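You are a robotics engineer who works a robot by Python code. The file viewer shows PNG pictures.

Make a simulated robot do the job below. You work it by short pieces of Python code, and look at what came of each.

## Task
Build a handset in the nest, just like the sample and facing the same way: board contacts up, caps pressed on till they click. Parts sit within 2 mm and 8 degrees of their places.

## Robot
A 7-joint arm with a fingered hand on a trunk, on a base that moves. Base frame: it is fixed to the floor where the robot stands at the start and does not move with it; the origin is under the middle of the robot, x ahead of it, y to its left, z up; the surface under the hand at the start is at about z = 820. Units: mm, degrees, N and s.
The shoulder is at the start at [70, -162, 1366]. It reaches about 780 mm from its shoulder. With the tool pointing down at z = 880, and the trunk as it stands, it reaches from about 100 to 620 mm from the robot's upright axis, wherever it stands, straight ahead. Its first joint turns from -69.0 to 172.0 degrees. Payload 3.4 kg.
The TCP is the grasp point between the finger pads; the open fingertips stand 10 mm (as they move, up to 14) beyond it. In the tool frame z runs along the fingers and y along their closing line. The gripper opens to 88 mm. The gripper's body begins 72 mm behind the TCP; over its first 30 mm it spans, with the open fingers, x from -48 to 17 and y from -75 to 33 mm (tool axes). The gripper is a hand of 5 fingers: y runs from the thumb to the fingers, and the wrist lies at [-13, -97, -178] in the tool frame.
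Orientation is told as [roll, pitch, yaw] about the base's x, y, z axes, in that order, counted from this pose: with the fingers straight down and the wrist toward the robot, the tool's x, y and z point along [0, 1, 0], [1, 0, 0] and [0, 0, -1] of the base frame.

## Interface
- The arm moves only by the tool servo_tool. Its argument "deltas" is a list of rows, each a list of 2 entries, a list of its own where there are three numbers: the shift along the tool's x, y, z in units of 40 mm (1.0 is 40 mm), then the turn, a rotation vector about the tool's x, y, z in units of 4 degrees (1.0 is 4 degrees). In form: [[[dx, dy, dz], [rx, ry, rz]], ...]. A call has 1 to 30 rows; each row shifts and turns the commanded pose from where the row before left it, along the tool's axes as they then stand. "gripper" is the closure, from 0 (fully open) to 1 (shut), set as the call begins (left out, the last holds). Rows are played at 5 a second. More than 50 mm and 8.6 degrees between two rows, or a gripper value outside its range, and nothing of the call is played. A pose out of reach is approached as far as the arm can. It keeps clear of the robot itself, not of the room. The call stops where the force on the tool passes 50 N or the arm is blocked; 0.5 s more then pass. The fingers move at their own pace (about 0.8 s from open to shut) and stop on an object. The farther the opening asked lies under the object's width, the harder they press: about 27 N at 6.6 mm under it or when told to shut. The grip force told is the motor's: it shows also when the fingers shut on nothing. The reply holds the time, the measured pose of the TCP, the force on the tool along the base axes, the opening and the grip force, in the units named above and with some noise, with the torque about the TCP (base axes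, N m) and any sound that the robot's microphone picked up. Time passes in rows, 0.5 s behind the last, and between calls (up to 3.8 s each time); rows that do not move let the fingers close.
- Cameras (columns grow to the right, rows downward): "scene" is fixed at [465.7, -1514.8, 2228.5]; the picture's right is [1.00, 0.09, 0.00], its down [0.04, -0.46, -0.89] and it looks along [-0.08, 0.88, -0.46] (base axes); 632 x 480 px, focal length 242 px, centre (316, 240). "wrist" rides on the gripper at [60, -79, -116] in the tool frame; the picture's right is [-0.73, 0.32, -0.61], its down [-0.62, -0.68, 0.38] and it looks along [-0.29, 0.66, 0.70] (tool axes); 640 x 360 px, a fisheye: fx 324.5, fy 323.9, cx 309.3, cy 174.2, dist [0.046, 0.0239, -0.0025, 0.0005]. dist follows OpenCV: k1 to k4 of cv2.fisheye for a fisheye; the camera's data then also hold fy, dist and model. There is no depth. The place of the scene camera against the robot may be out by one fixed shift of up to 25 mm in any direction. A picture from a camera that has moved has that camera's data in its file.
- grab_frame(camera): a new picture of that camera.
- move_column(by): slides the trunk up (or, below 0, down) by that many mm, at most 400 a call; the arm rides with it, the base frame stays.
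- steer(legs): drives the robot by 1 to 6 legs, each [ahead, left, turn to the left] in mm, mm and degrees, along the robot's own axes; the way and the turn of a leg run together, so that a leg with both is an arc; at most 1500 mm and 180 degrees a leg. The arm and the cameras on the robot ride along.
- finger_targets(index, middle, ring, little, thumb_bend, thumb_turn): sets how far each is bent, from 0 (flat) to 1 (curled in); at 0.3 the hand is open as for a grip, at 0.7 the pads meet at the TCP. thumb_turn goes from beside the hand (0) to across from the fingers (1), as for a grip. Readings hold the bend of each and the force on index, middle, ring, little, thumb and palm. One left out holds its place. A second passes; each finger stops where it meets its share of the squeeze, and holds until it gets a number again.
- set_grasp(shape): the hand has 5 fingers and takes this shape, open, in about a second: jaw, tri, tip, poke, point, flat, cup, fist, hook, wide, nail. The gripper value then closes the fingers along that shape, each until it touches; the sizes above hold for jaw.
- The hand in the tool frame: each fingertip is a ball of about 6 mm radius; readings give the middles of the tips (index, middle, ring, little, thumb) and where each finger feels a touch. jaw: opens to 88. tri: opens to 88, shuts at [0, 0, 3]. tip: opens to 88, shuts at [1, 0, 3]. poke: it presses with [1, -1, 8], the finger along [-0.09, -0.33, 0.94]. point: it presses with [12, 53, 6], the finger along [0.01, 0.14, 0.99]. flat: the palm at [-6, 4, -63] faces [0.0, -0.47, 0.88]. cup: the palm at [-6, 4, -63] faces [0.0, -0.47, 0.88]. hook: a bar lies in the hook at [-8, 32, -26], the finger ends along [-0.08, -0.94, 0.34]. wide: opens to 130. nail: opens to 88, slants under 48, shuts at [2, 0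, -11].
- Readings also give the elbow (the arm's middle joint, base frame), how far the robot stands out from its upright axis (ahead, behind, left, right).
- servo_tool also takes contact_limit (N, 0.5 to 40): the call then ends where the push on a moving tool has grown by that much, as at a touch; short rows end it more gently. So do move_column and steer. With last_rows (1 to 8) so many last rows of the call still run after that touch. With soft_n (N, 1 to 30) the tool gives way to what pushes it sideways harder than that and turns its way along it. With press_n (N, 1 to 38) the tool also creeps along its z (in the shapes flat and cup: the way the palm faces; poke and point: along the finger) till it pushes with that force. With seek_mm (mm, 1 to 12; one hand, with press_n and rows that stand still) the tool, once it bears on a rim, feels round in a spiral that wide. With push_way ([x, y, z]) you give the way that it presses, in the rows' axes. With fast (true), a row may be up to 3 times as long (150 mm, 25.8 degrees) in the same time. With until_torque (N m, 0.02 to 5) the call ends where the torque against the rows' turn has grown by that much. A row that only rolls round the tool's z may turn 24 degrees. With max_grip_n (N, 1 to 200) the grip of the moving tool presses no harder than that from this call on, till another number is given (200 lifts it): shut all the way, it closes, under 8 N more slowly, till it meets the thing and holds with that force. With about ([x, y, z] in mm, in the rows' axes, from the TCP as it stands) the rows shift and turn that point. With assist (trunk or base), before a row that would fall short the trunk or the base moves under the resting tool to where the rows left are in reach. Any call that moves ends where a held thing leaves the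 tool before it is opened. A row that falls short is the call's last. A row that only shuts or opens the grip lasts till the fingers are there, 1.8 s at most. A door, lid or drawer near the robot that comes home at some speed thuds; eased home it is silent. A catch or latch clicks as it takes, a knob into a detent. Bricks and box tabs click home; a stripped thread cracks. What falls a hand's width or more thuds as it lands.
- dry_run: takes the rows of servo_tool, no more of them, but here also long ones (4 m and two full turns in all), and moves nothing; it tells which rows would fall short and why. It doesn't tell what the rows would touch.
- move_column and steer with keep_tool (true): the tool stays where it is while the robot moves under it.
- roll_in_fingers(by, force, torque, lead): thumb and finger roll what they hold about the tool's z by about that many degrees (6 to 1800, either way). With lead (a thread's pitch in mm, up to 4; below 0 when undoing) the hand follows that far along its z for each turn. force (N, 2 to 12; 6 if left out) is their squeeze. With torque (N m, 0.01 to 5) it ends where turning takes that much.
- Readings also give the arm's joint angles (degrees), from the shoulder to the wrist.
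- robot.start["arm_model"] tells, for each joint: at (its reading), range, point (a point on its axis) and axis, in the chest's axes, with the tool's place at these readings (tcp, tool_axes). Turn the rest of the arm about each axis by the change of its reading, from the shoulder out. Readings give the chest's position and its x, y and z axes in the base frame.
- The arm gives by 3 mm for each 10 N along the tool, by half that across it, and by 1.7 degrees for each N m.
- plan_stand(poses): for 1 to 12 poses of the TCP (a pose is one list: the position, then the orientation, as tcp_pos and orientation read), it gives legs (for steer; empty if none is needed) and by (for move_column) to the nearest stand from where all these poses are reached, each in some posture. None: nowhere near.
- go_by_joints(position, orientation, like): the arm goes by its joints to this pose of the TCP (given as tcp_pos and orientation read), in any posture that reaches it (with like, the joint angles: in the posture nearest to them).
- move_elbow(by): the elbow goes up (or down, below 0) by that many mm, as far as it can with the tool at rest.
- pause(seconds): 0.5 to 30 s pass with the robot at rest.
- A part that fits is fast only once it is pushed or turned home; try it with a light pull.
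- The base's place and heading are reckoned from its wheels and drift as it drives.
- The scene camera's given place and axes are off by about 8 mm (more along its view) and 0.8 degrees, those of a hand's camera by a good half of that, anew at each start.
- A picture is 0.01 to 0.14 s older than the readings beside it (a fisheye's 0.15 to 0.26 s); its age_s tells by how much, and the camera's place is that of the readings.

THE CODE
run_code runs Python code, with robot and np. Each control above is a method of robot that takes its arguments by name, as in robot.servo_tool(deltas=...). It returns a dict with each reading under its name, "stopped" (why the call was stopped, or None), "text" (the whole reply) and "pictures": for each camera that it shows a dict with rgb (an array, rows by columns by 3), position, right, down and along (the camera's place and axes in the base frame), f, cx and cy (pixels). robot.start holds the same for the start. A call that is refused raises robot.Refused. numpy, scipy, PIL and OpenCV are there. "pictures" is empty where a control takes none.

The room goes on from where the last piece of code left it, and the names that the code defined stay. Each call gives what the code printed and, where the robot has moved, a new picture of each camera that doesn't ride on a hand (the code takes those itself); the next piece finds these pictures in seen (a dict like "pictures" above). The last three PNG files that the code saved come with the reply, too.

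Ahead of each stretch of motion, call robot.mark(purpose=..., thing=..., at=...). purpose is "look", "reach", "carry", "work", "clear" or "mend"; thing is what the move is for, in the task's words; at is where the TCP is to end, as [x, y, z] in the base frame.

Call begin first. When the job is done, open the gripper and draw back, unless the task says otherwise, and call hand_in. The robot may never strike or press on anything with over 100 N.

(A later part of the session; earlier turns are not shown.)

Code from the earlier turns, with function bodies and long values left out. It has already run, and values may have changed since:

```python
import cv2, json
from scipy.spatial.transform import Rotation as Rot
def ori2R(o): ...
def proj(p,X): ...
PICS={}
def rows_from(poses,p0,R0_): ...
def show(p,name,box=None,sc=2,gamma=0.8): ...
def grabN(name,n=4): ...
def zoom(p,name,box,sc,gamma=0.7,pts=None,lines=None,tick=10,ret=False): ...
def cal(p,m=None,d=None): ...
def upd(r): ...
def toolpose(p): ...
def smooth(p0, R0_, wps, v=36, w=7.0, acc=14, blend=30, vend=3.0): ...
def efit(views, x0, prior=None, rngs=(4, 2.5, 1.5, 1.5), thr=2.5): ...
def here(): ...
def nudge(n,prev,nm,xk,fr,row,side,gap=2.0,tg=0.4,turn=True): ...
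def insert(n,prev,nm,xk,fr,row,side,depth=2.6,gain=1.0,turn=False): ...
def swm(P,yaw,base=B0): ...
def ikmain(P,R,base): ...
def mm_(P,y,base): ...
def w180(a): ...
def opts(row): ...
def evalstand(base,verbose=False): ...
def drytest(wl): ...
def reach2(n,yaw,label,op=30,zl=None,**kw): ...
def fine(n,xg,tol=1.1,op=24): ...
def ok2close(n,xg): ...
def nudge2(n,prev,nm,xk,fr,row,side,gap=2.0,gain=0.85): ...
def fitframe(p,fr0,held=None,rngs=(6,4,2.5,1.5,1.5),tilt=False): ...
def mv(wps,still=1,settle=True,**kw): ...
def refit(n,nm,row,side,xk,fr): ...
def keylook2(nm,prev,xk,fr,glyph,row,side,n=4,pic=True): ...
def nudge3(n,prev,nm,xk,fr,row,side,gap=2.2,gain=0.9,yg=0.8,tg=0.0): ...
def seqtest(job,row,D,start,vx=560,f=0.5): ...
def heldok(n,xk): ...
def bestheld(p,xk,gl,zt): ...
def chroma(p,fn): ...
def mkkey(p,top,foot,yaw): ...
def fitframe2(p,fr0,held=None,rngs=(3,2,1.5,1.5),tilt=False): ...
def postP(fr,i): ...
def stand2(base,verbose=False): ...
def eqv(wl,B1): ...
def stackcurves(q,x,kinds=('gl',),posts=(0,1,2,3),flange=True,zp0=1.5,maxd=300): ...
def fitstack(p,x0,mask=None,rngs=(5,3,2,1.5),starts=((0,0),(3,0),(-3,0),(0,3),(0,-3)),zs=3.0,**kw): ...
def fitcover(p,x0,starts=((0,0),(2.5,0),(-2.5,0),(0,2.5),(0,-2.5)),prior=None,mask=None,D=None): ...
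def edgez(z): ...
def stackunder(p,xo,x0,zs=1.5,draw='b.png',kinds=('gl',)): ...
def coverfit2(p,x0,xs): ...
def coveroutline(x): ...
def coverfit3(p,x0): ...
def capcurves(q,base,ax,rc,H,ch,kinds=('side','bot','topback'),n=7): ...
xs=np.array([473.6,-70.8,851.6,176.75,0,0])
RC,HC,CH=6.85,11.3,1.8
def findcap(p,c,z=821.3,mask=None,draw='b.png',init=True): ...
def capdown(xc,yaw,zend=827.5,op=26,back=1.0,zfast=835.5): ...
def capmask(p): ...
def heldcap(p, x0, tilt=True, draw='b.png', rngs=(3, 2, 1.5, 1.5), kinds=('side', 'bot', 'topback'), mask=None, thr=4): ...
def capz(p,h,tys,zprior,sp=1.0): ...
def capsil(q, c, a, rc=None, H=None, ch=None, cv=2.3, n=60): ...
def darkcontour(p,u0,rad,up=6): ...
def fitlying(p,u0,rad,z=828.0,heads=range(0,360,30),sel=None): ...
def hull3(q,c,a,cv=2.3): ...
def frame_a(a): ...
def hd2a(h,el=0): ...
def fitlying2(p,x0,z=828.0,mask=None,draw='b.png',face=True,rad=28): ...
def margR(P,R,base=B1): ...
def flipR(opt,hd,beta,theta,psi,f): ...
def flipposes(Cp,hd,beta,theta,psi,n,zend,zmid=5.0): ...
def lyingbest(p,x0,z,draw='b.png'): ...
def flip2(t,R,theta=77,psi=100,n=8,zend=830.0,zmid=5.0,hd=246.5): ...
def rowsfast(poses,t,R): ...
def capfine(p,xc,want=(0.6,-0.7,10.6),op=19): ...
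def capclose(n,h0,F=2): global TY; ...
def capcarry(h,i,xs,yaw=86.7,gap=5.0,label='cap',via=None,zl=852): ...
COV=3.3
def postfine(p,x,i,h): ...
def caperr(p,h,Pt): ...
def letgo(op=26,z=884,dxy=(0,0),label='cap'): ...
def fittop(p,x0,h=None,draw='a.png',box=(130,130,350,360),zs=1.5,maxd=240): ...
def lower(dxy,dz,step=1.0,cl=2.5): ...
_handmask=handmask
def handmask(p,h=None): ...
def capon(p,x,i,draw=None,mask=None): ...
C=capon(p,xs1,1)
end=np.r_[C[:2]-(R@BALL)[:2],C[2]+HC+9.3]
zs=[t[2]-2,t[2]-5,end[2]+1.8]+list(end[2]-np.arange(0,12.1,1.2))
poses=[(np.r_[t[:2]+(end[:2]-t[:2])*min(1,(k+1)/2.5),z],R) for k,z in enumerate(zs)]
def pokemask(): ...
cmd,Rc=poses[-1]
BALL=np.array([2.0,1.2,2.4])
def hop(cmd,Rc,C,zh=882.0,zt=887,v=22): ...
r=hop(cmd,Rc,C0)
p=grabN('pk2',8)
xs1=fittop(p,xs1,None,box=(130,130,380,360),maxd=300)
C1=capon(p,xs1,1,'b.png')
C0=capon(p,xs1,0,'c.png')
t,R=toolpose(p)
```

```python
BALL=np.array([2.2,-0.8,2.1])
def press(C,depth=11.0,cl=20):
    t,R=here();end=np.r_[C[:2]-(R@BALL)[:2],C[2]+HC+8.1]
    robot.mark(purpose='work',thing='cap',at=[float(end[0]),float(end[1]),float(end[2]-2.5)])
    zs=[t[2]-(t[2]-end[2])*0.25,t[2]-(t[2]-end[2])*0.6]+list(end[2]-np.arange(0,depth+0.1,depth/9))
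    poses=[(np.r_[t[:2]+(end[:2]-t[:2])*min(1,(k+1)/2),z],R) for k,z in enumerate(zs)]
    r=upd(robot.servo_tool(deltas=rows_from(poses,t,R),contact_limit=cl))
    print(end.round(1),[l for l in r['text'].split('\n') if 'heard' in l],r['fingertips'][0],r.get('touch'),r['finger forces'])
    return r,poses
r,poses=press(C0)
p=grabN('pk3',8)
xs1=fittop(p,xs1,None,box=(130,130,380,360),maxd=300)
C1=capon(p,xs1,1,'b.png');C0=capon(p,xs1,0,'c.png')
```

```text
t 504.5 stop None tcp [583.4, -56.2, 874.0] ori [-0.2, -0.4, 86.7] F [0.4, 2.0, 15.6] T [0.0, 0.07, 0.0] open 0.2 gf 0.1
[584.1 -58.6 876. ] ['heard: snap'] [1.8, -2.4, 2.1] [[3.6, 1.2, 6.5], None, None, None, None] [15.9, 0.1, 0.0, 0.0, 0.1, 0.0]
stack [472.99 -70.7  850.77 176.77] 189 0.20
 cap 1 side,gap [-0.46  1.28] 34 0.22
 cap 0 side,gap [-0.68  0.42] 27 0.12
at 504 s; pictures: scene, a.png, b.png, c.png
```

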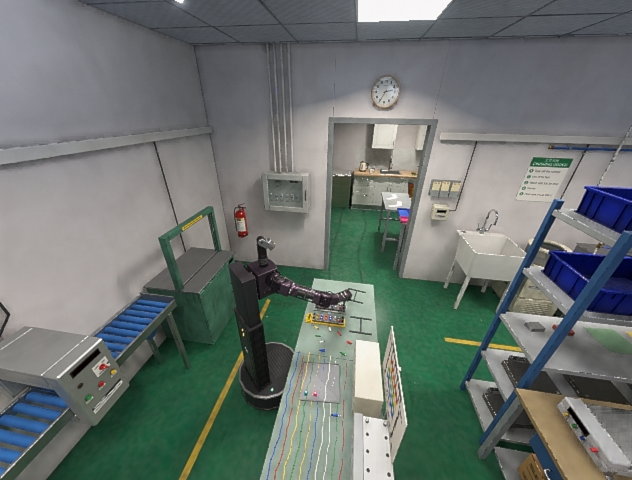

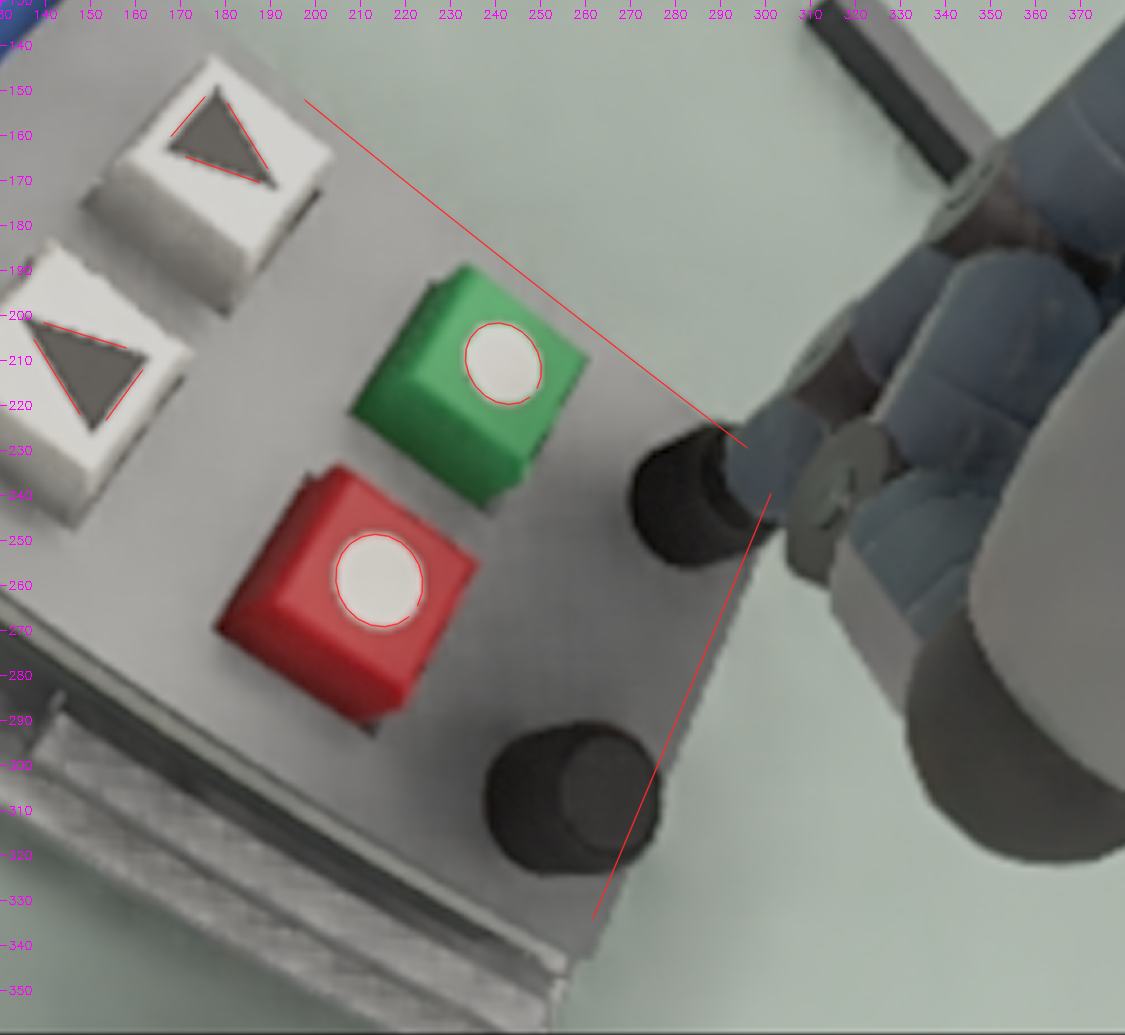

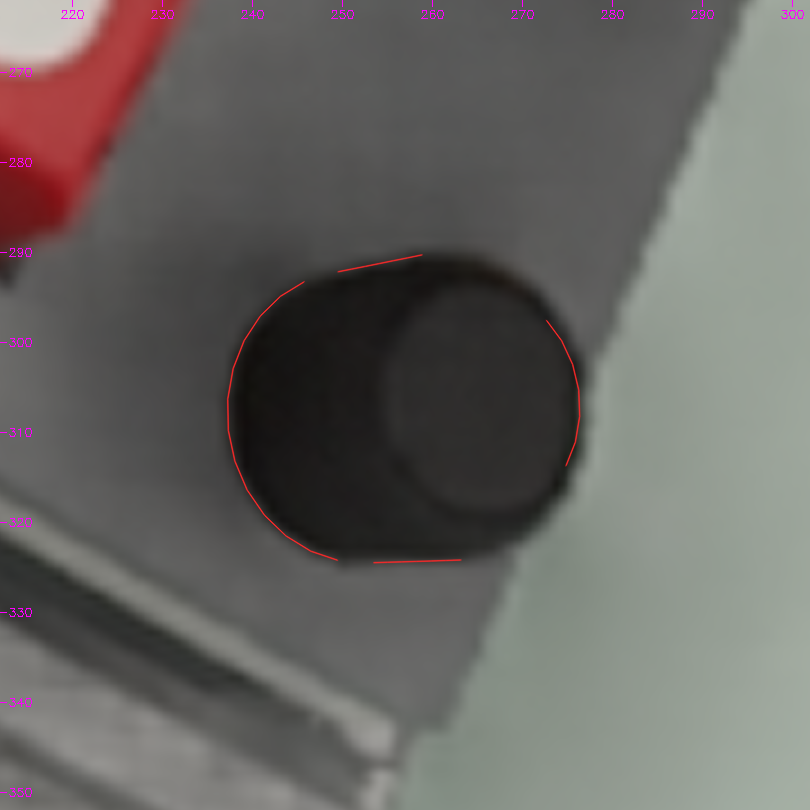

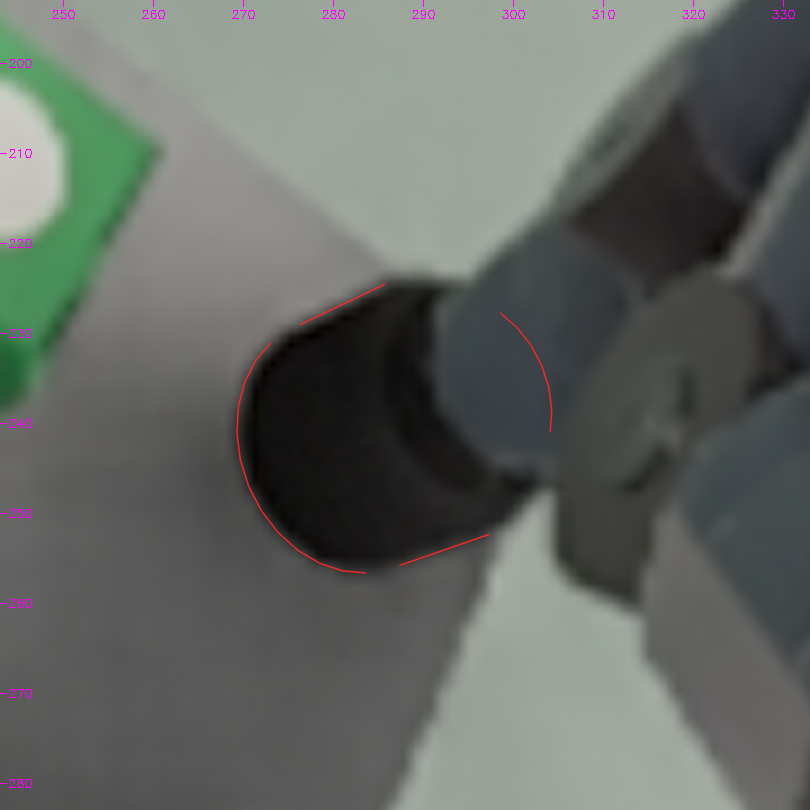

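```python
cmd,Rc=poses[-1]
xn=np.r_[473.2,-71.3,852.0,176.8]
C2=postP(xn,2)+[0,0,COV+2.5]
r=hop(cmd,Rc,C2,zh=884,zt=892,v=36)
p=grabN('pk4',8)
xs1=fittop(p,xn,None,box=(200,160,480,360),maxd=300)
C3=capon(p,xs1,3,'b.png');C2=capon(p,xs1,2,'c.png')
t,R=toolpose(p);print('cap2 top in tool',(R.T@(C2+[0,0,HC]-t)).round(2))
```

```text
t 507.1 stop None tcp [368.7, -47.2, 885.1] ori [0.0, 0.3, 86.9] F [0.8, -0.3, 0.8] T [-0.01, 0.03, 0.02] open 0.2 gf 0.1
11 []
t 507.6 stop None tcp [368.8, -47.3, 885.1] ori [0.0, 0.3, 86.9] F [-0.5, -0.7, -0.1] T [-0.01, -0.02, 0.0] open 0.2 gf 0.1
[[2.1, 1.6, 3.0], [-7.5, -2.7, -39.6], [-21.1, -5.8, -45.8], [-32.4, -6.8, -50.8], [6.6, -3.0, -33.6]] [74.7, 60.7, -107.2, 122.1, 42.1, -37.2, 39.1]
stack [470.24 -71.29 855.28 176.89] 61 0.18
 cap 3 side,gap [-0.04  5.48] 34 0.44
 cap 2 side,gap [-1.58  4.07] 27 0.28
cap2 top in tool [ 3.13 -1.34 11.15]
at 508 s; pictures: scene, a.png, b.png, c.png
```

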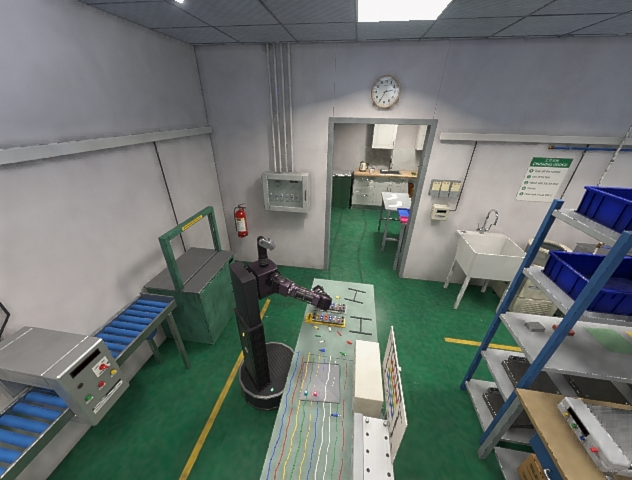

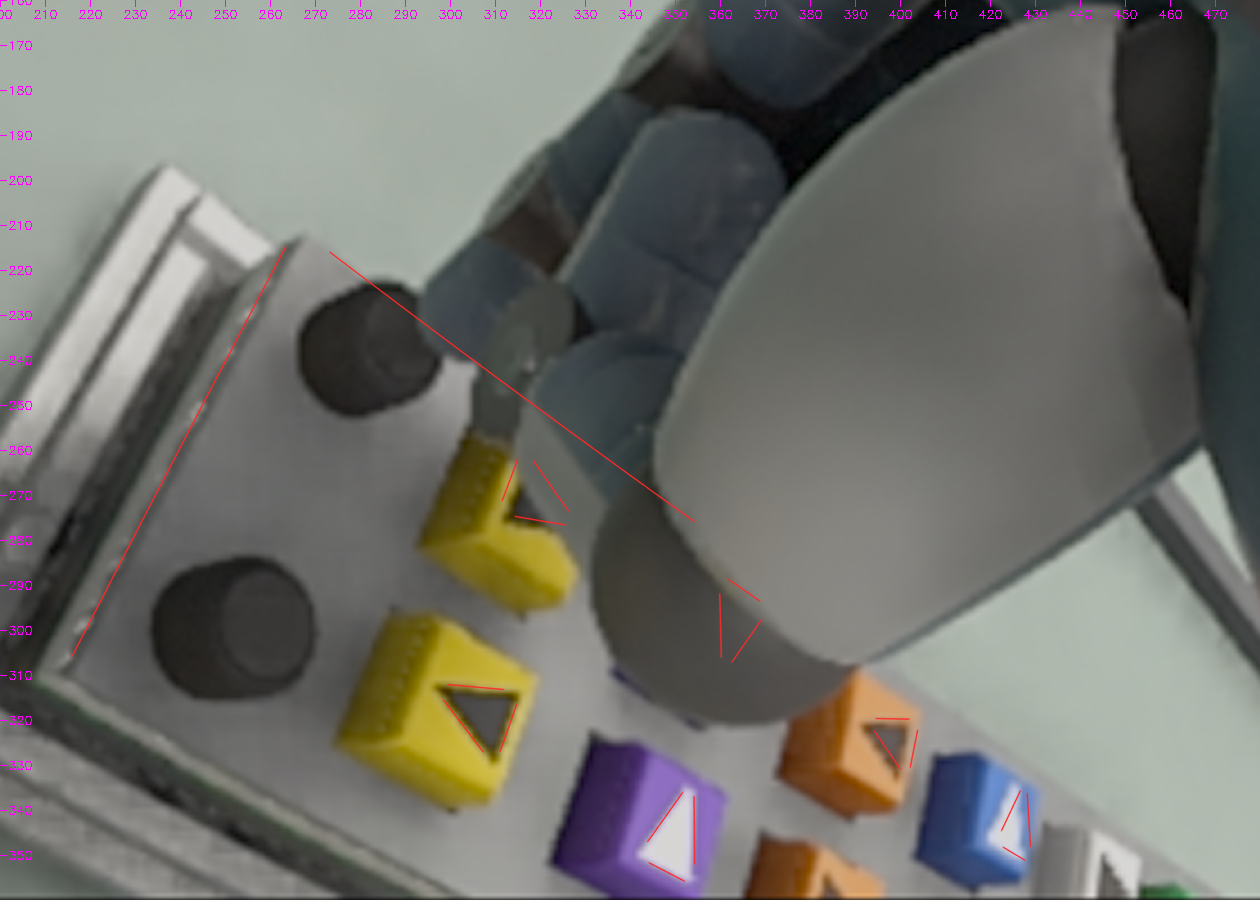

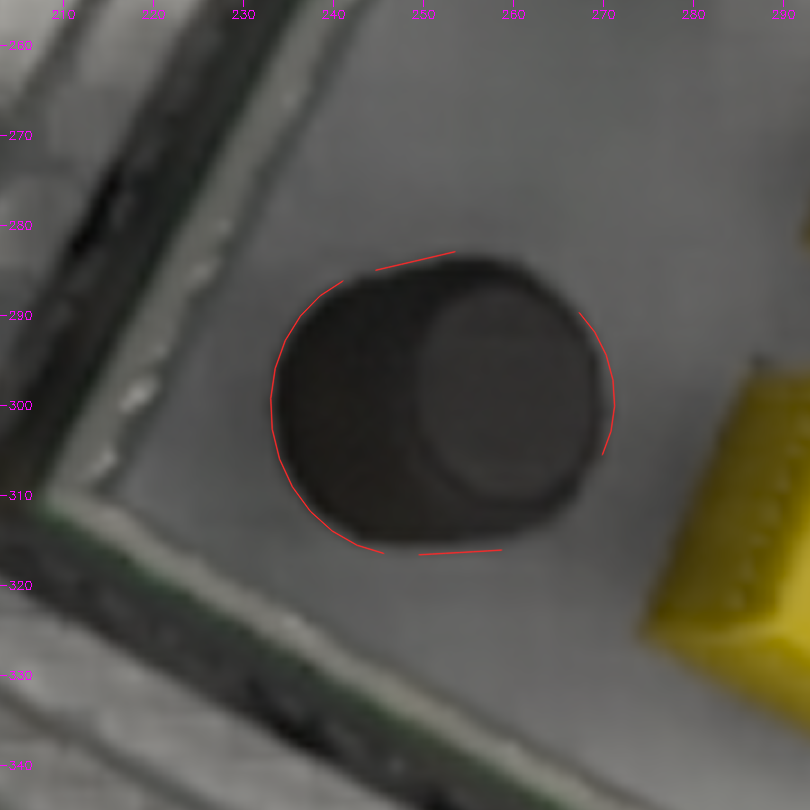

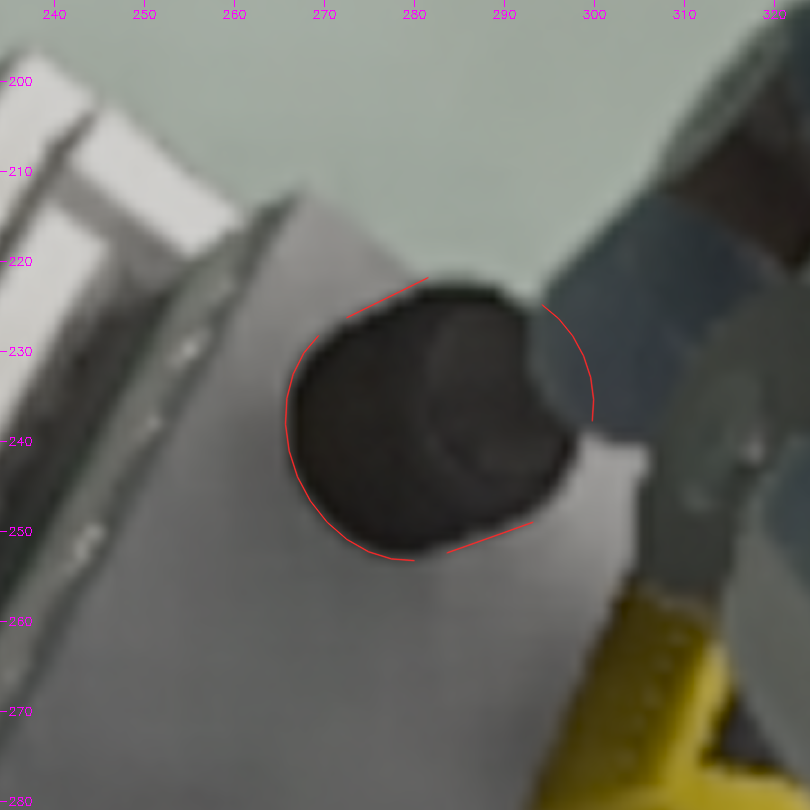

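```python
xs1=fittop(p,np.r_[473.2,-70.3,852.3,176.8],None,box=(200,160,480,360),maxd=300,zs=0.3)
C3=capon(p,xs1,3,'b.png');C2=capon(p,xs1,2,'c.png')
t,R=toolpose(p);print('cap2 top in tool',(R.T@(C2+[0,0,HC]-t)).round(2))
D2=findcap(p,C2,z=858.0,mask=pokemask(),init=False,draw=None);D3=findcap(p,C3,z=858.0,mask=pokemask(),init=False,draw=None);print(np.linalg.norm(D2-D3),C2,C3)
```

```text
stack [470.23 -71.29 855.28 176.9 ] 61 0.17
 cap 3 side,gap [-0.04  5.49] 34 0.44
 cap 2 side,gap [-1.58  4.07] 27 0.28
cap2 top in tool [ 3.13 -1.34 11.15]
cap [367.35 -46.35] 27 0.25 in tool [ 1.52  0.97 27.1 ]
cap [364.6  -81.97] 31 0.33 in tool [  2.19 -34.75  27.24]
35.727221203937056 [365.59974495 -48.50463429 862.65775794] [362.43525673 -83.50546493 864.07359546]
at 508 s; pictures: a.png, b.png, c.png
```

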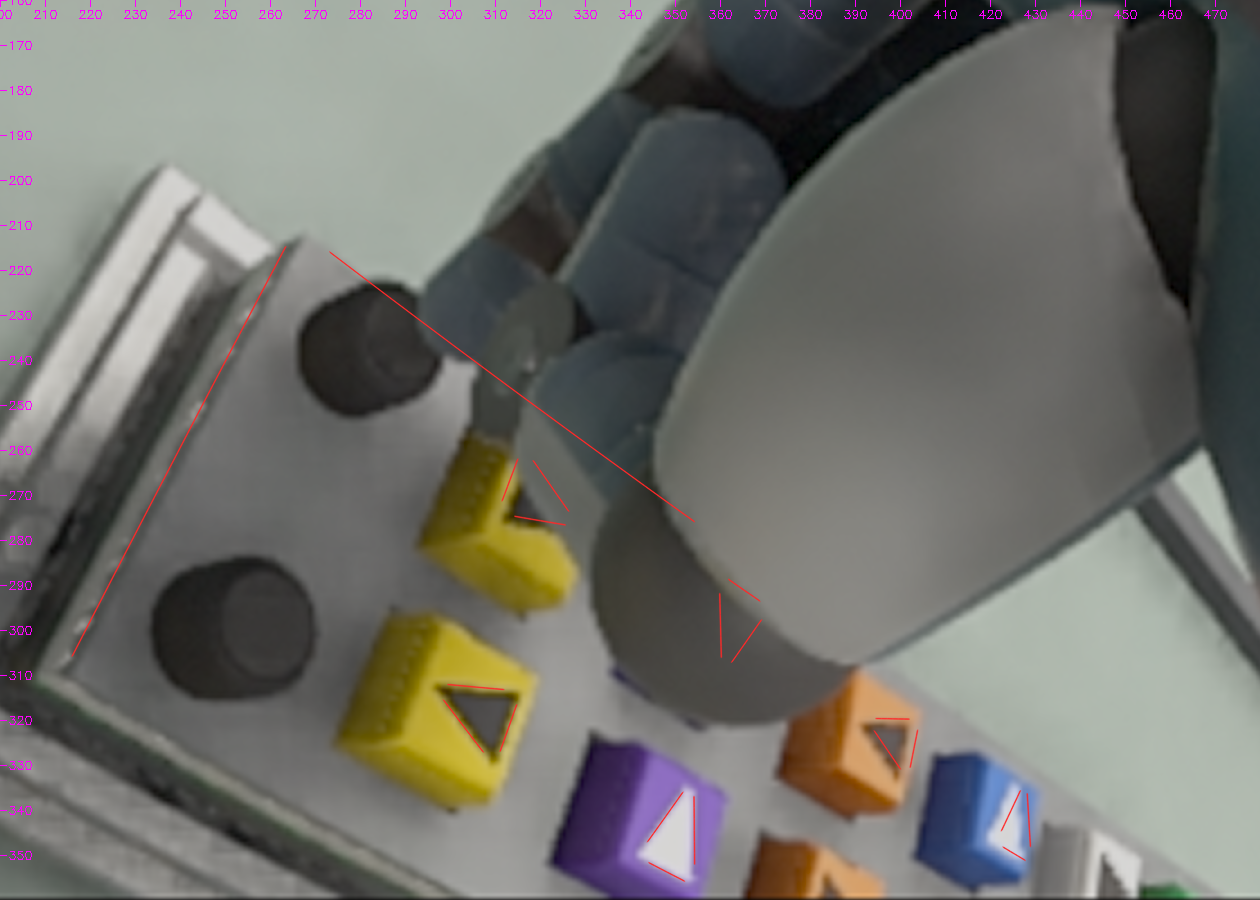

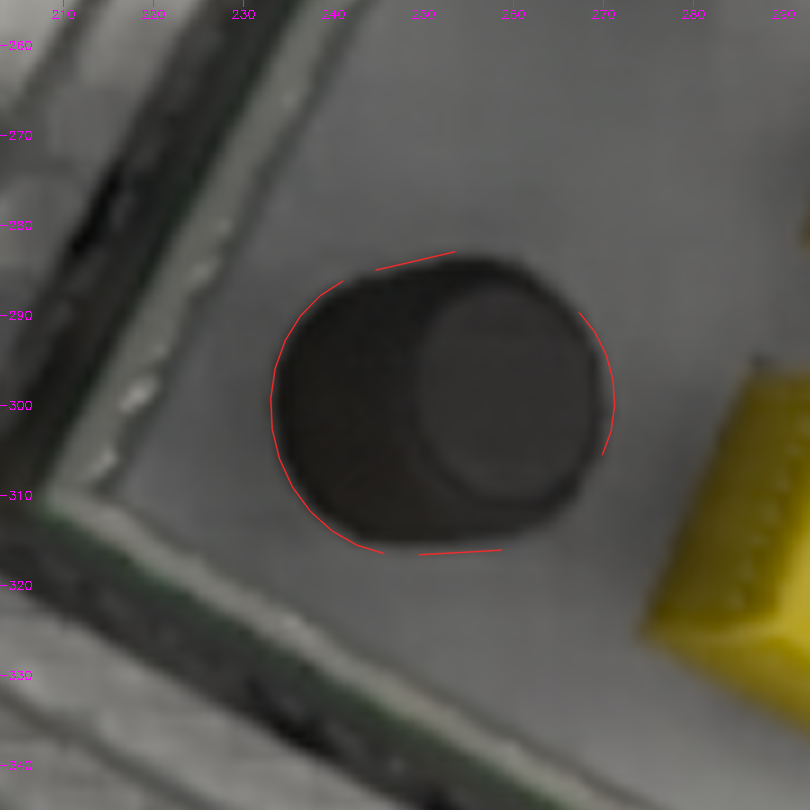

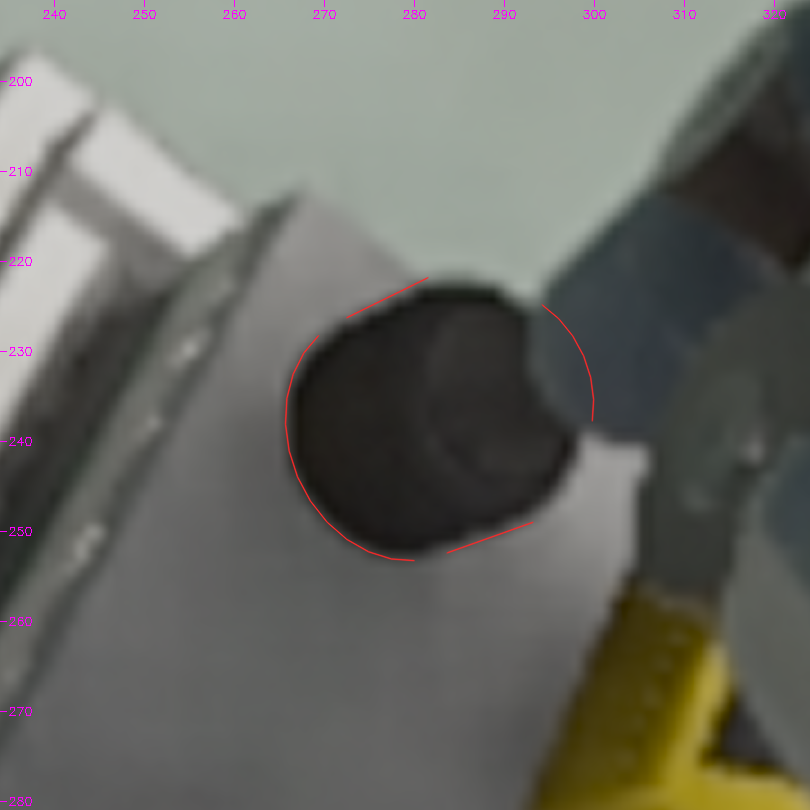

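```python
BALL=np.array([2.0,-0.5,2.1])
r,poses=press(np.r_[D2[:2],857.6])
p=grabN('pk5',8)
E2=findcap(p,D2,z=855.9,mask=pokemask(),init=False,draw='b.png');E3=findcap(p,D3,z=858.0,mask=pokemask(),init=False,draw=None)
show(p,'c.png',box=(180,160,420,360),sc=4,gamma=0.6)
```

```text
t 510.6 stop None tcp [369.2, -43.6, 874.6] ori [-0.2, -0.4, 86.9] F [1.9, 2.3, 16.9] T [0.03, 0.03, 0.01] open 0.2 gf 0.1
[369.4 -46.  877. ] ['heard: snap'] [1.7, -1.8, 1.3] [[5.5, -0.9, 7.5], None, None, None, None] [17.5, 0.0, 0.0, 0.1, 0.1, 0.0]
cap [367.28 -46.61] 27 0.21 in tool [ 1.8  -3.26 18.67]
cap [364.54 -82.72] 29 0.34 in tool [  2.55 -39.45  16.27]
at 511 s; pictures: scene, b.png, c.png
```

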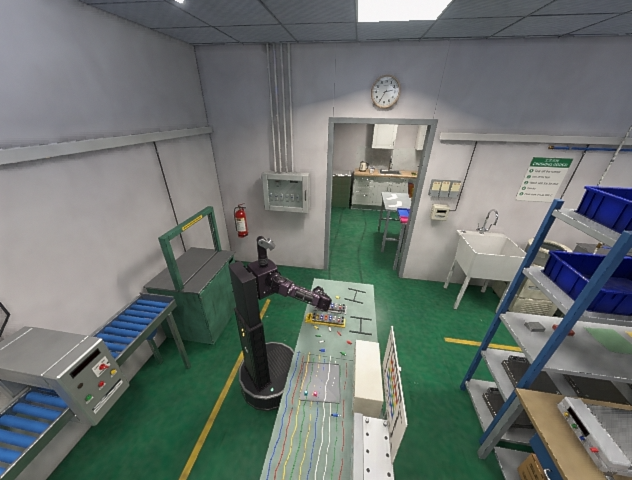

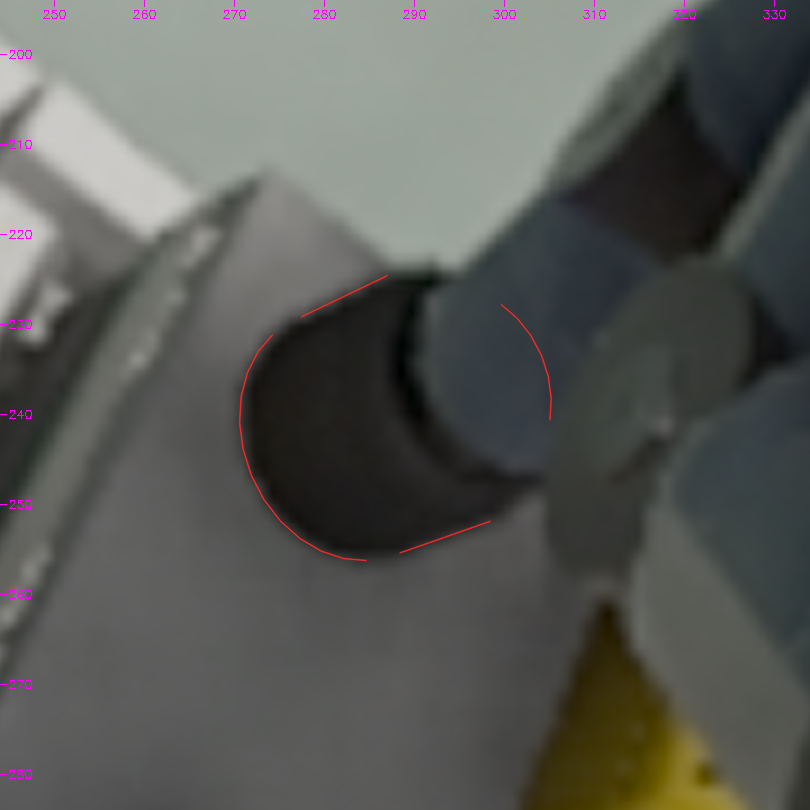

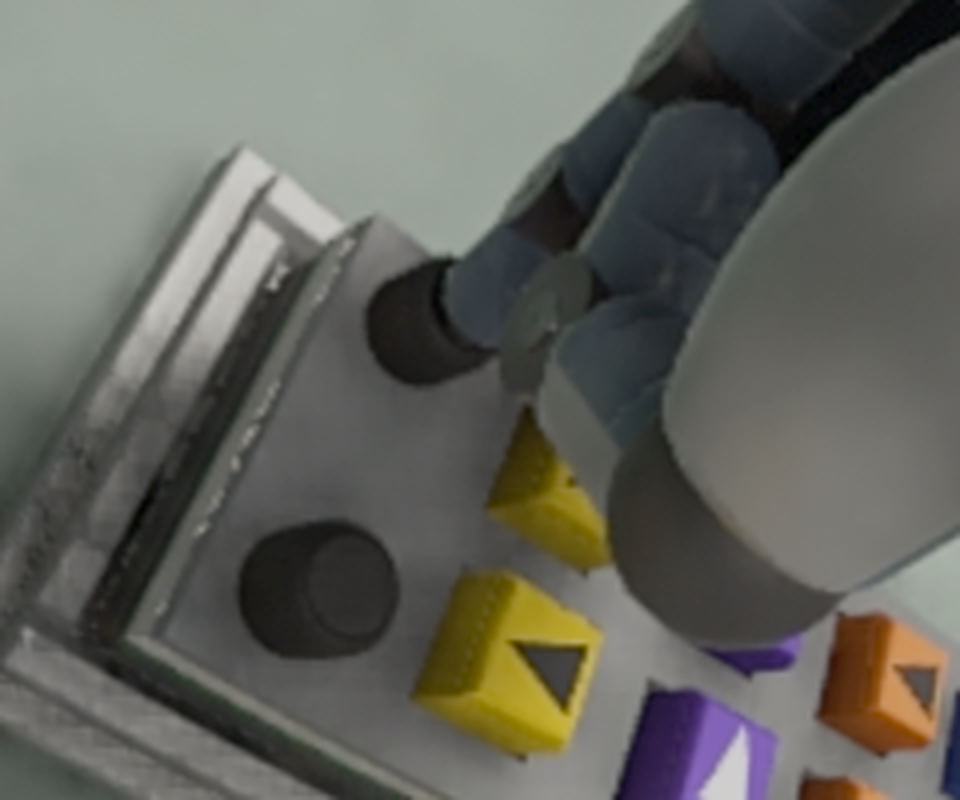

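```python
cmd,Rc=poses[-1]
r=hop(cmd,Rc,np.r_[364.8,-82.3,857.8],zh=883,zt=888,v=18)
p=grabN('pk6',8)
F3=findcap(p,E3,z=857.8,mask=pokemask(),init=False,draw='b.png');F2=findcap(p,E2,z=855.9,mask=pokemask(),init=False,draw=None)
show(p,'a.png',box=(180,130,420,330),sc=4,gamma=0.6)
assert np.linalg.norm(F3[:2]-[364.8,-82.3])<2.5
r,poses=press(np.r_[F3[:2],857.6])
p=grabN('pk7',8)
G3=findcap(p,F3,z=855.9,mask=pokemask(),init=False,draw='b.png');G2=findcap(p,F2,z=855.9,mask=pokemask(),init=False,draw=None)
show(p,'c.png',box=(180,130,420,330),sc=4,gamma=0.6)
```

```text
t 512.5 stop None tcp [368.2, -83.2, 883.4] ori [-0.1, 0.1, 86.9] F [-0.4, -0.8, 0.8] T [0.0, -0.01, 0.03] open 0.2 gf 0.0
5 []
t 513.0 stop None tcp [368.3, -83.1, 883.4] ori [-0.1, 0.1, 86.9] F [1.1, -0.7, -0.2] T [0.02, -0.04, 0.01] open 0.2 gf 0.0
[[1.5, 0.5, 3.3], [-7.5, -2.7, -39.6], [-21.1, -5.8, -45.8], [-32.4, -6.8, -50.8], [6.6, -3.0, -33.6]] [72.8, 67.1, -107.6, 125.6, 40.4, -35.2, 36.9]
cap [365.11 -83.48] 27 0.26 in tool [ 3.22 -0.56 25.59]
cap [368.01 -46.8 ] 34 0.22 in tool [ 2.41 36.22 27.5 ]
t 516.2 stop stopped in row 12: the force on the tool changed by as much as was asked; the commanded pose now lies on the row's line, as far along as the tool got tcp [368.8, -79.6, 874.0] ori [0.0, -0.7, 86.9] F [-0.1, 1.1, 0.5] T [0.0, 0.03, 0.0] open 0.2 gf 0.1
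[367.1 -83.1 877. ] ['heard: snap'] [1.0, 4.3, 3.8] [[1.4, 1.0, 6.4], None, None, None, None] [1.4, 0.0, 0.1, 0.0, 0.0, 0.1]
cap [365.88 -84.26] 27 0.26 in tool [ 2.65 -5.01 18.05]
cap [367.84 -48.35] 26 0.19 in tool [ 2.66 30.95 18.44]
at 516 s; pictures: scene, a.png, b.png, c.png
```

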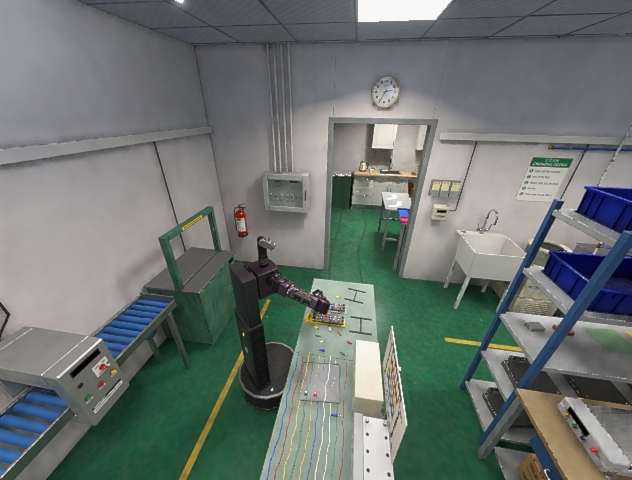

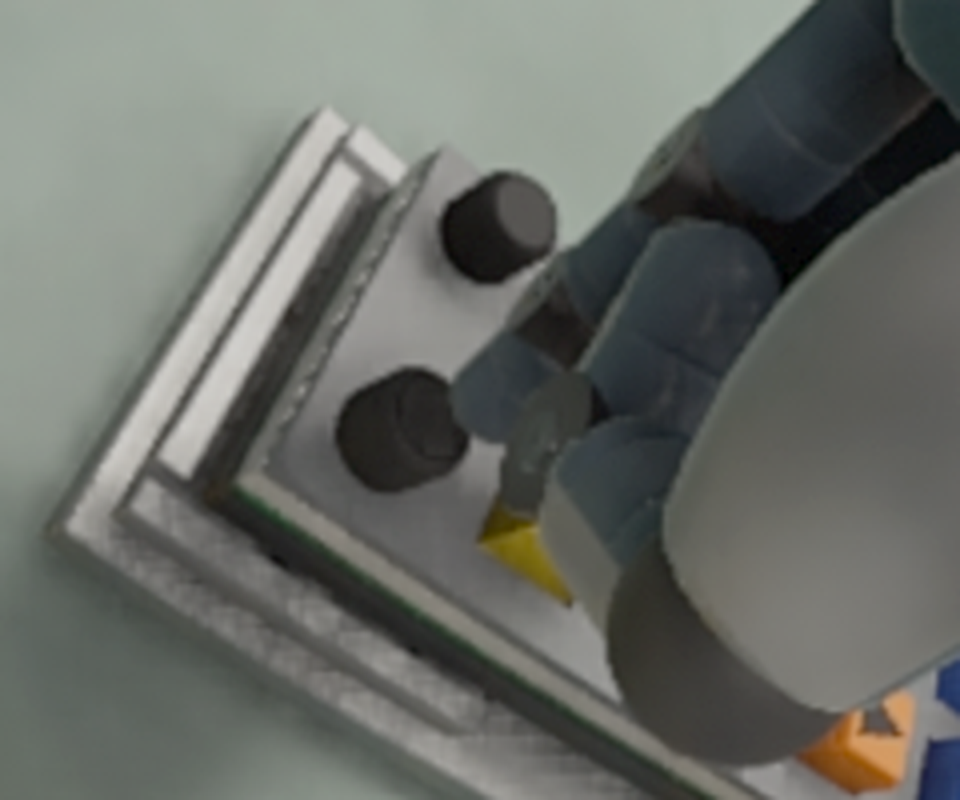

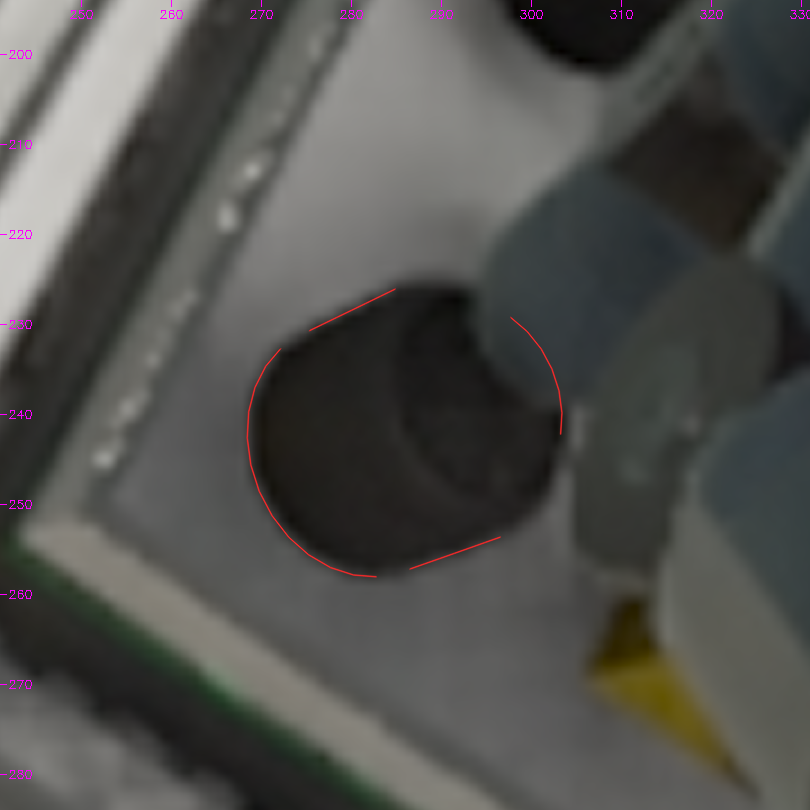

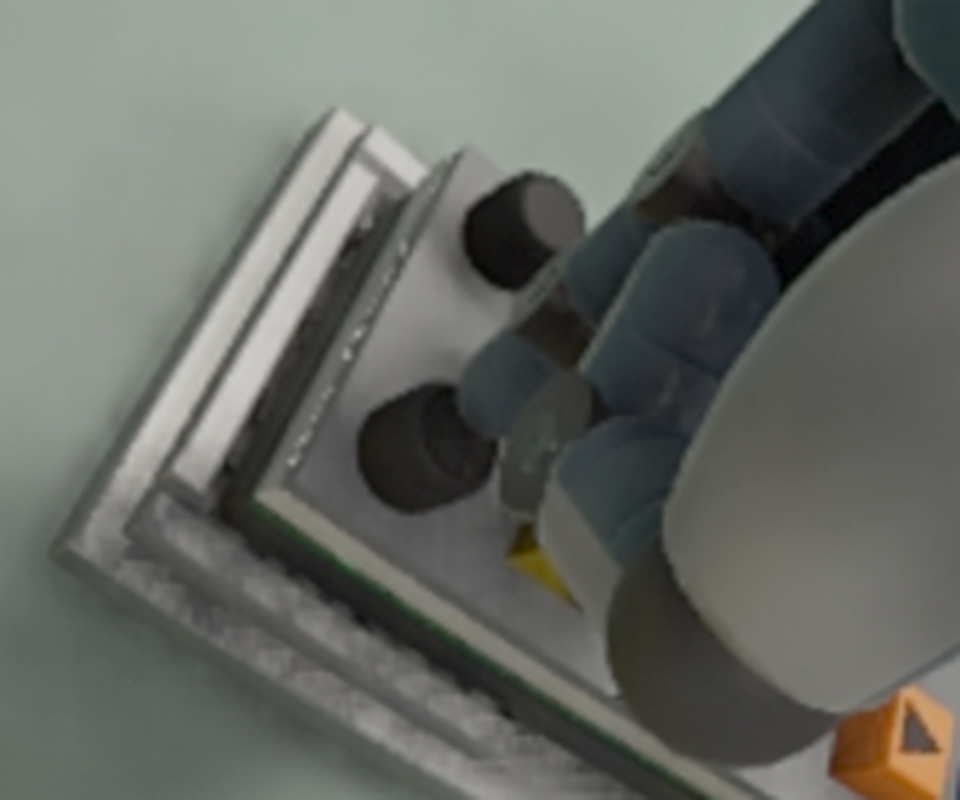

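```python
hm_poke=handmask
def withtip(f):
    global handmask
    handmask=_handmask
    try: return f()
    finally: handmask=hm_poke
hh=np.array([1.7,-0.42,9.48,0.54,0.83])
def off(name,i,x0):
    p_=PICS[name];x=fittop(p_,x0,hh,draw=None,maxd=300);P=postP(x,i);Pt=postfine(p_,x,i,hh);d=P-cal(p_)['position']
    o=Pt[:2]-P[:2];hd=np.linalg.norm(d[:2]);u=d[:2]/hd
    print(name,i,'offset',o.round(2),'-> apparent gap %.2f'%(o@u*(-d[2]-3-6)/hd))
for nm,i in (('c1_3',1),('c1_4',1),('c1_r',1),('c1_3',0),('c1_2',0)):
    try: withtip(lambda:off(nm,i,np.r_[473.7,-71.2,851.0,176.8]))
    except Exception as ex: print(nm,ex)
```

```text
stack [473.94 -71.22 850.79 177.09] 188 0.20
 post [579.89 -94.62 854.09] -> [580.2 -95.1] 19 0.11
c1_3 1 offset [ 0.31 -0.48] -> apparent gap 0.02
stack [472.88 -71.16 850.74 177.  ] 184 0.21
 post [578.79 -94.73 854.04] -> [579.05 -95.16] 19 0.30
c1_4 1 offset [ 0.26 -0.43] -> apparent gap -0.02
stack [472.69 -71.86 852.64 177.01] 192 0.22
 post [578.61 -95.41 855.94] -> [578.85 -95.85] 19 0.24
c1_r 1 offset [ 0.24 -0.44] -> apparent gap -0.06
stack [473.94 -71.22 850.79 177.09] 188 0.20
 post [581.71 -58.67 854.09] -> [582.24 -58.93] 6 0.14
c1_3 0 offset [ 0.53 -0.26] -> apparent gap 0.18
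stack [473.94 -71.22 850.79 177.09] 188 0.20
 post [581.72 -58.67 854.09] -> [582.25 -58.93] 6 0.15
c1_2 0 offset [ 0.53 -0.26] -> apparent gap 0.18
at 516 s; pictures: none, as the robot has not moved
```

```python
p=PICS['pk7'];q0=cal(p);t0,R0=toolpose(p)
def camat(t,R):
    q=dict(q0);q['position']=t+R@(R0.T@(q0['position']-t0))
    for k in ('right','down','along'): q[k]=R@(R0.T@np.array(q0[k]))
    return q
M=np.zeros((360,640),np.uint8)
cv2.fillPoly(M,[np.array([[250,330],[262,305],[325,280],[348,240],[345,180],[325,170],[330,150],[412,90],[440,88],[640,130],[640,360],[480,300],[380,325],[310,345]])],1)
dist=cv2.distanceTransform(1-np.pad(M,1,constant_values=1),cv2.DIST_L2,3)[1:-1,1:-1]
pts=[postP(xs,i)+[0,0,10] for i in range(4)];pts+= [(pts[0]+pts[2])/2,(pts[1]+pts[3])/2]
spts=[k+[-8,-140,0] for k in pts]
def marg(q,P):
    m=[]
    for k in P:
        u=proj(q,k);m.append(dist[int(u[1]),int(u[0])] if 0<=u[0]<640 and 0<=u[1]<360 else -1)
    return np.array(m)
res=[]
for yw in (0,15,30,45,60,75,87):
  for x in range(280,521,40):
    for y in range(-260,-19,40):
      for z in (950,980,1010,1050):
        q=camat(np.array([x,y,z],float),ori2R([0,0,yw]));m=marg(q,pts)
        if m.min()>14:
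            res.append((round(np.linalg.norm(np.array([x,y,z])-t0)+abs(87-yw)*1.5),yw,x,y,z,round(float(m.min())),int((marg(q,spts)>8).sum())))
res.sort()
for a in res[:12]: print(a)
print([a for a in res if a[-1]>=5][:8])
```

```text
(179, 87, 520, -20, 950, 32, 2)
(194, 87, 520, -20, 980, 33, 3)
(212, 75, 520, -20, 980, 15, 3)
(212, 87, 520, -20, 1010, 33, 4)
(230, 75, 520, -20, 1010, 18, 3)
(233, 87, 520, -60, 1050, 15, 5)
(240, 87, 520, -20, 1050, 34, 4)
(258, 75, 520, -20, 1050, 20, 3)
(310, 0, 520, -140, 950, 20, 2)
(325, 0, 520, -140, 980, 33, 2)
(333, 0, 480, -180, 1010, 20, 4)
(335, 15, 520, -180, 1010, 32, 5)
[(233, 87, 520, -60, 1050, 15, 5), (335, 15, 520, -180, 1010, 32, 5), (355, 15, 520, -220, 1010, 15, 5), (357, 30, 520, -220, 1050, 16, 6), (361, 15, 520, -180, 1050, 35, 5), (362, 0, 480, -180, 1050, 33, 5), (378, 0, 520, -220, 1010, 18, 6), (379, 15, 520, -220, 1050, 37, 6)]
at 516 s; pictures: none, as the robot has not moved
```

```python
t,R=here();R1=ori2R([0,0,86.7])
robot.mark(purpose='clear',thing='handset',at=[518.0,-55.0,1045.0])
r=mv([([t[0],t[1],905],R1),([518,-55,1045],R1)],v=38,acc=12,blend=25,still=0,settle=False,gripper=0.0)
print(r['shape'],r['fingertips'])
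r=upd(robot.set_grasp(shape='jaw'));print(r['fingertips'],r['opening'])
p=grabN('fin',12)
show(p,'a.png',sc=2,gamma=0.7)
show(p,'b.png',box=(0,100,330,360),sc=4,gamma=0.65)
```

```text
DRY 22 would fall short: row 19, 20, 21 (row 19: joint 3, 5, 6 at its end (1 is at the shoulder); short by 19.0 mm and 0.0 degrees; no clear posture reaches the last pose from here; it does with the base 100.0 mm ahead and 0.0 to the left; it does with the tool turned by [-2.0, -15.0, 0.0] degrees about the base axes; with assist the robot looks for a place from which the rows are in reach)

Traceback (most recent call last):
  File "code262", line 3, in <module>
    r=mv([([t[0],t[1],905],R1),([518,-55,1045],R1)],v=38,acc=12,blend=25,still=0,settle=False,gripper=0.0)
  File "code139", line 3, in mv
    r=_mv(wps,still=min(still,1),**kw)
  File "code91", line 17, in mv
    print('DRY',len(rows),d['text'].split('fingertips')[0]); raise RuntimeError('not in reach')
                                                             ^^^^^^^^^^^^^^^^^^^^^^^^^^^^^^^^^^
RuntimeError: not in reach
at 516 s; pictures: scene
```

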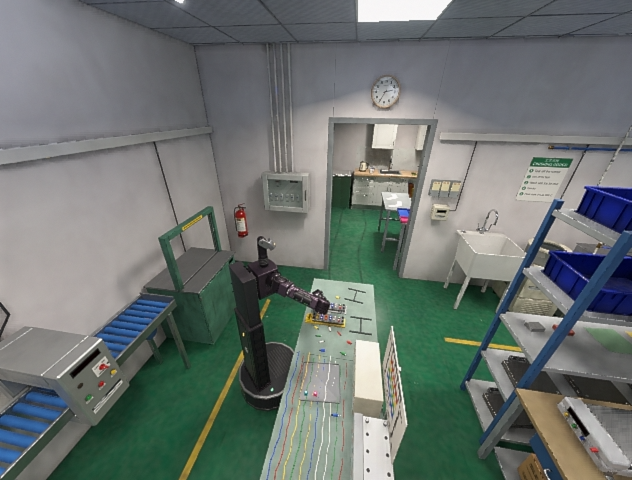

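```python
t,R=here()
for P,yw in (([520,-20,960],86.7),([520,-20,980],86.7),([520,-25,990],86.7),([530,-40,980],86.7),([520,-20,1005],86.7),([540,-60,980],86.7)):
    ps=smooth(t,R,[([t[0],t[1],905],R1),(P,ori2R([0,0,yw]))],38,7,12,25,3)
    d=robot.dry_run(deltas=rows_from(ps,t,R));q=camat(np.array(P,float),ori2R([0,0,yw]))
    print(P,len(ps),d['text'].split('\n')[0][:90],marg(q,pts).round(),marg(q,spts).round())
```

```text
[520, -20, 960] 21 would fall short: row 19, 20 (row 19: joint 3, 5, 6 at its end (1 is at the shoulder); sho [ 32.  63.  85.  77. 121. 154.] [-1. -1. 11. -1. 53. 21.]
[520, -20, 980] 21 would fall short: row 18, 19, 20 (row 18: joint 3, 5, 6 at its end (1 is at the shoulder); [ 32.  61.  90.  89. 128. 154.] [-1. -1. 27.  7. 53. 22.]
[520, -25, 990] 21 would fall short: row 18, 19, 20 (row 18: joint 3, 5, 6 at its end (1 is at the shoulder); [ 30.  56.  87.  97. 120. 156.] [-1. -1. 36. 16. 57. 27.]
[530, -40, 980] 21 would fall short: row 18, 19, 20 (row 18: joint 3, 5, 6 at its end (1 is at the shoulder); [ 33.  60.  69.  95. 110. 134.] [-1. -1. 33. 12. 79. 48.]
[520, -20, 1005] 21 would fall short: row 18, 19, 20 (row 18: joint 3, 5, 6 at its end (1 is at the shoulder); [ 33.  58.  96. 102. 123. 146.] [-1. -1. 43. 24. 53. 23.]
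[540, -60, 980] 21 would fall short: row 18, 19, 20 (row 18: joint 3, 5, 6 at its end (1 is at the shoulder); [ 35.  59.  50.  84.  88. 111.] [12. -1. 39. 19. 98. 74.]
at 516 s; pictures: scene
```

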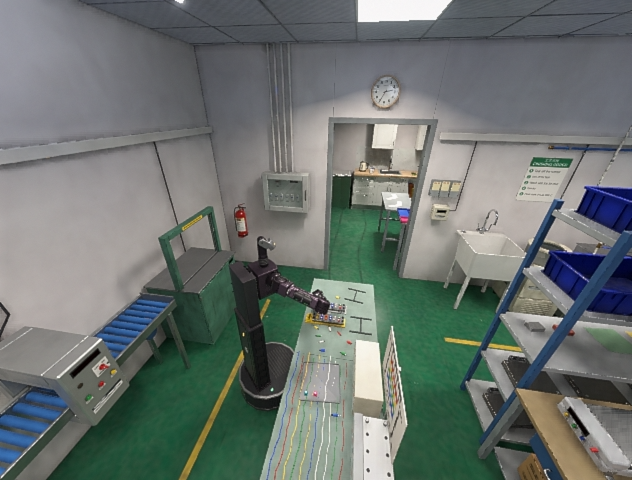

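```python
res=[]
for pit in (-15,-25,-35):
  for yw in (60,75,86.7):
    R2=Rot.from_euler('y',pit,degrees=True).as_matrix()@ori2R([0,0,yw])
    for x in range(400,581,30):
      for y in range(-140,21,30):
        for z in (970,1000,1030):
            q=camat(np.array([x,y,z],float),R2);m=marg(q,pts)
            if m.min()>14: res.append((round(np.linalg.norm(np.array([x,y,z])-t0)+abs(87-yw)*1.5-pit*1.5),pit,yw,x,y,z,round(float(m.min())),int((marg(q,spts)>8).sum())))
res.sort();n=0
for a in res[:40]:
    R2=Rot.from_euler('y',a[1],degrees=True).as_matrix()@ori2R([0,0,a[2]])
    ps=smooth(t,R,[([t[0],t[1],905],R1),(list(a[3:6]),R2)],38,7,12,25,3)
    d=robot.dry_run(deltas=rows_from(ps,t,R));ok='every row is in reach' in d['text']
    if ok: print(a,len(ps));n+=1
    if n>10: break
```

```text
(171, -35, 86.7, 430, -50, 970, 18, 2) 21
(180, -15, 86.7, 490, -50, 970, 17, 3) 20
(181, -35, 86.7, 430, -20, 970, 33, 1) 21
(183, -25, 86.7, 430, 10, 970, 16, 0) 20
(183, -25, 86.7, 460, -20, 970, 30, 1) 20
(183, -15, 86.7, 460, 10, 970, 15, 0) 20
(188, -35, 86.7, 400, 10, 970, 24, 0) 21
(189, -35, 86.7, 460, -50, 970, 45, 3) 21
(189, -15, 86.7, 490, -20, 970, 34, 2) 20
(190, -25, 86.7, 430, -20, 1000, 15, 2) 20
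(193, -25, 86.7, 460, -80, 1000, 15, 5) 20
at 516 s; pictures: scene
```

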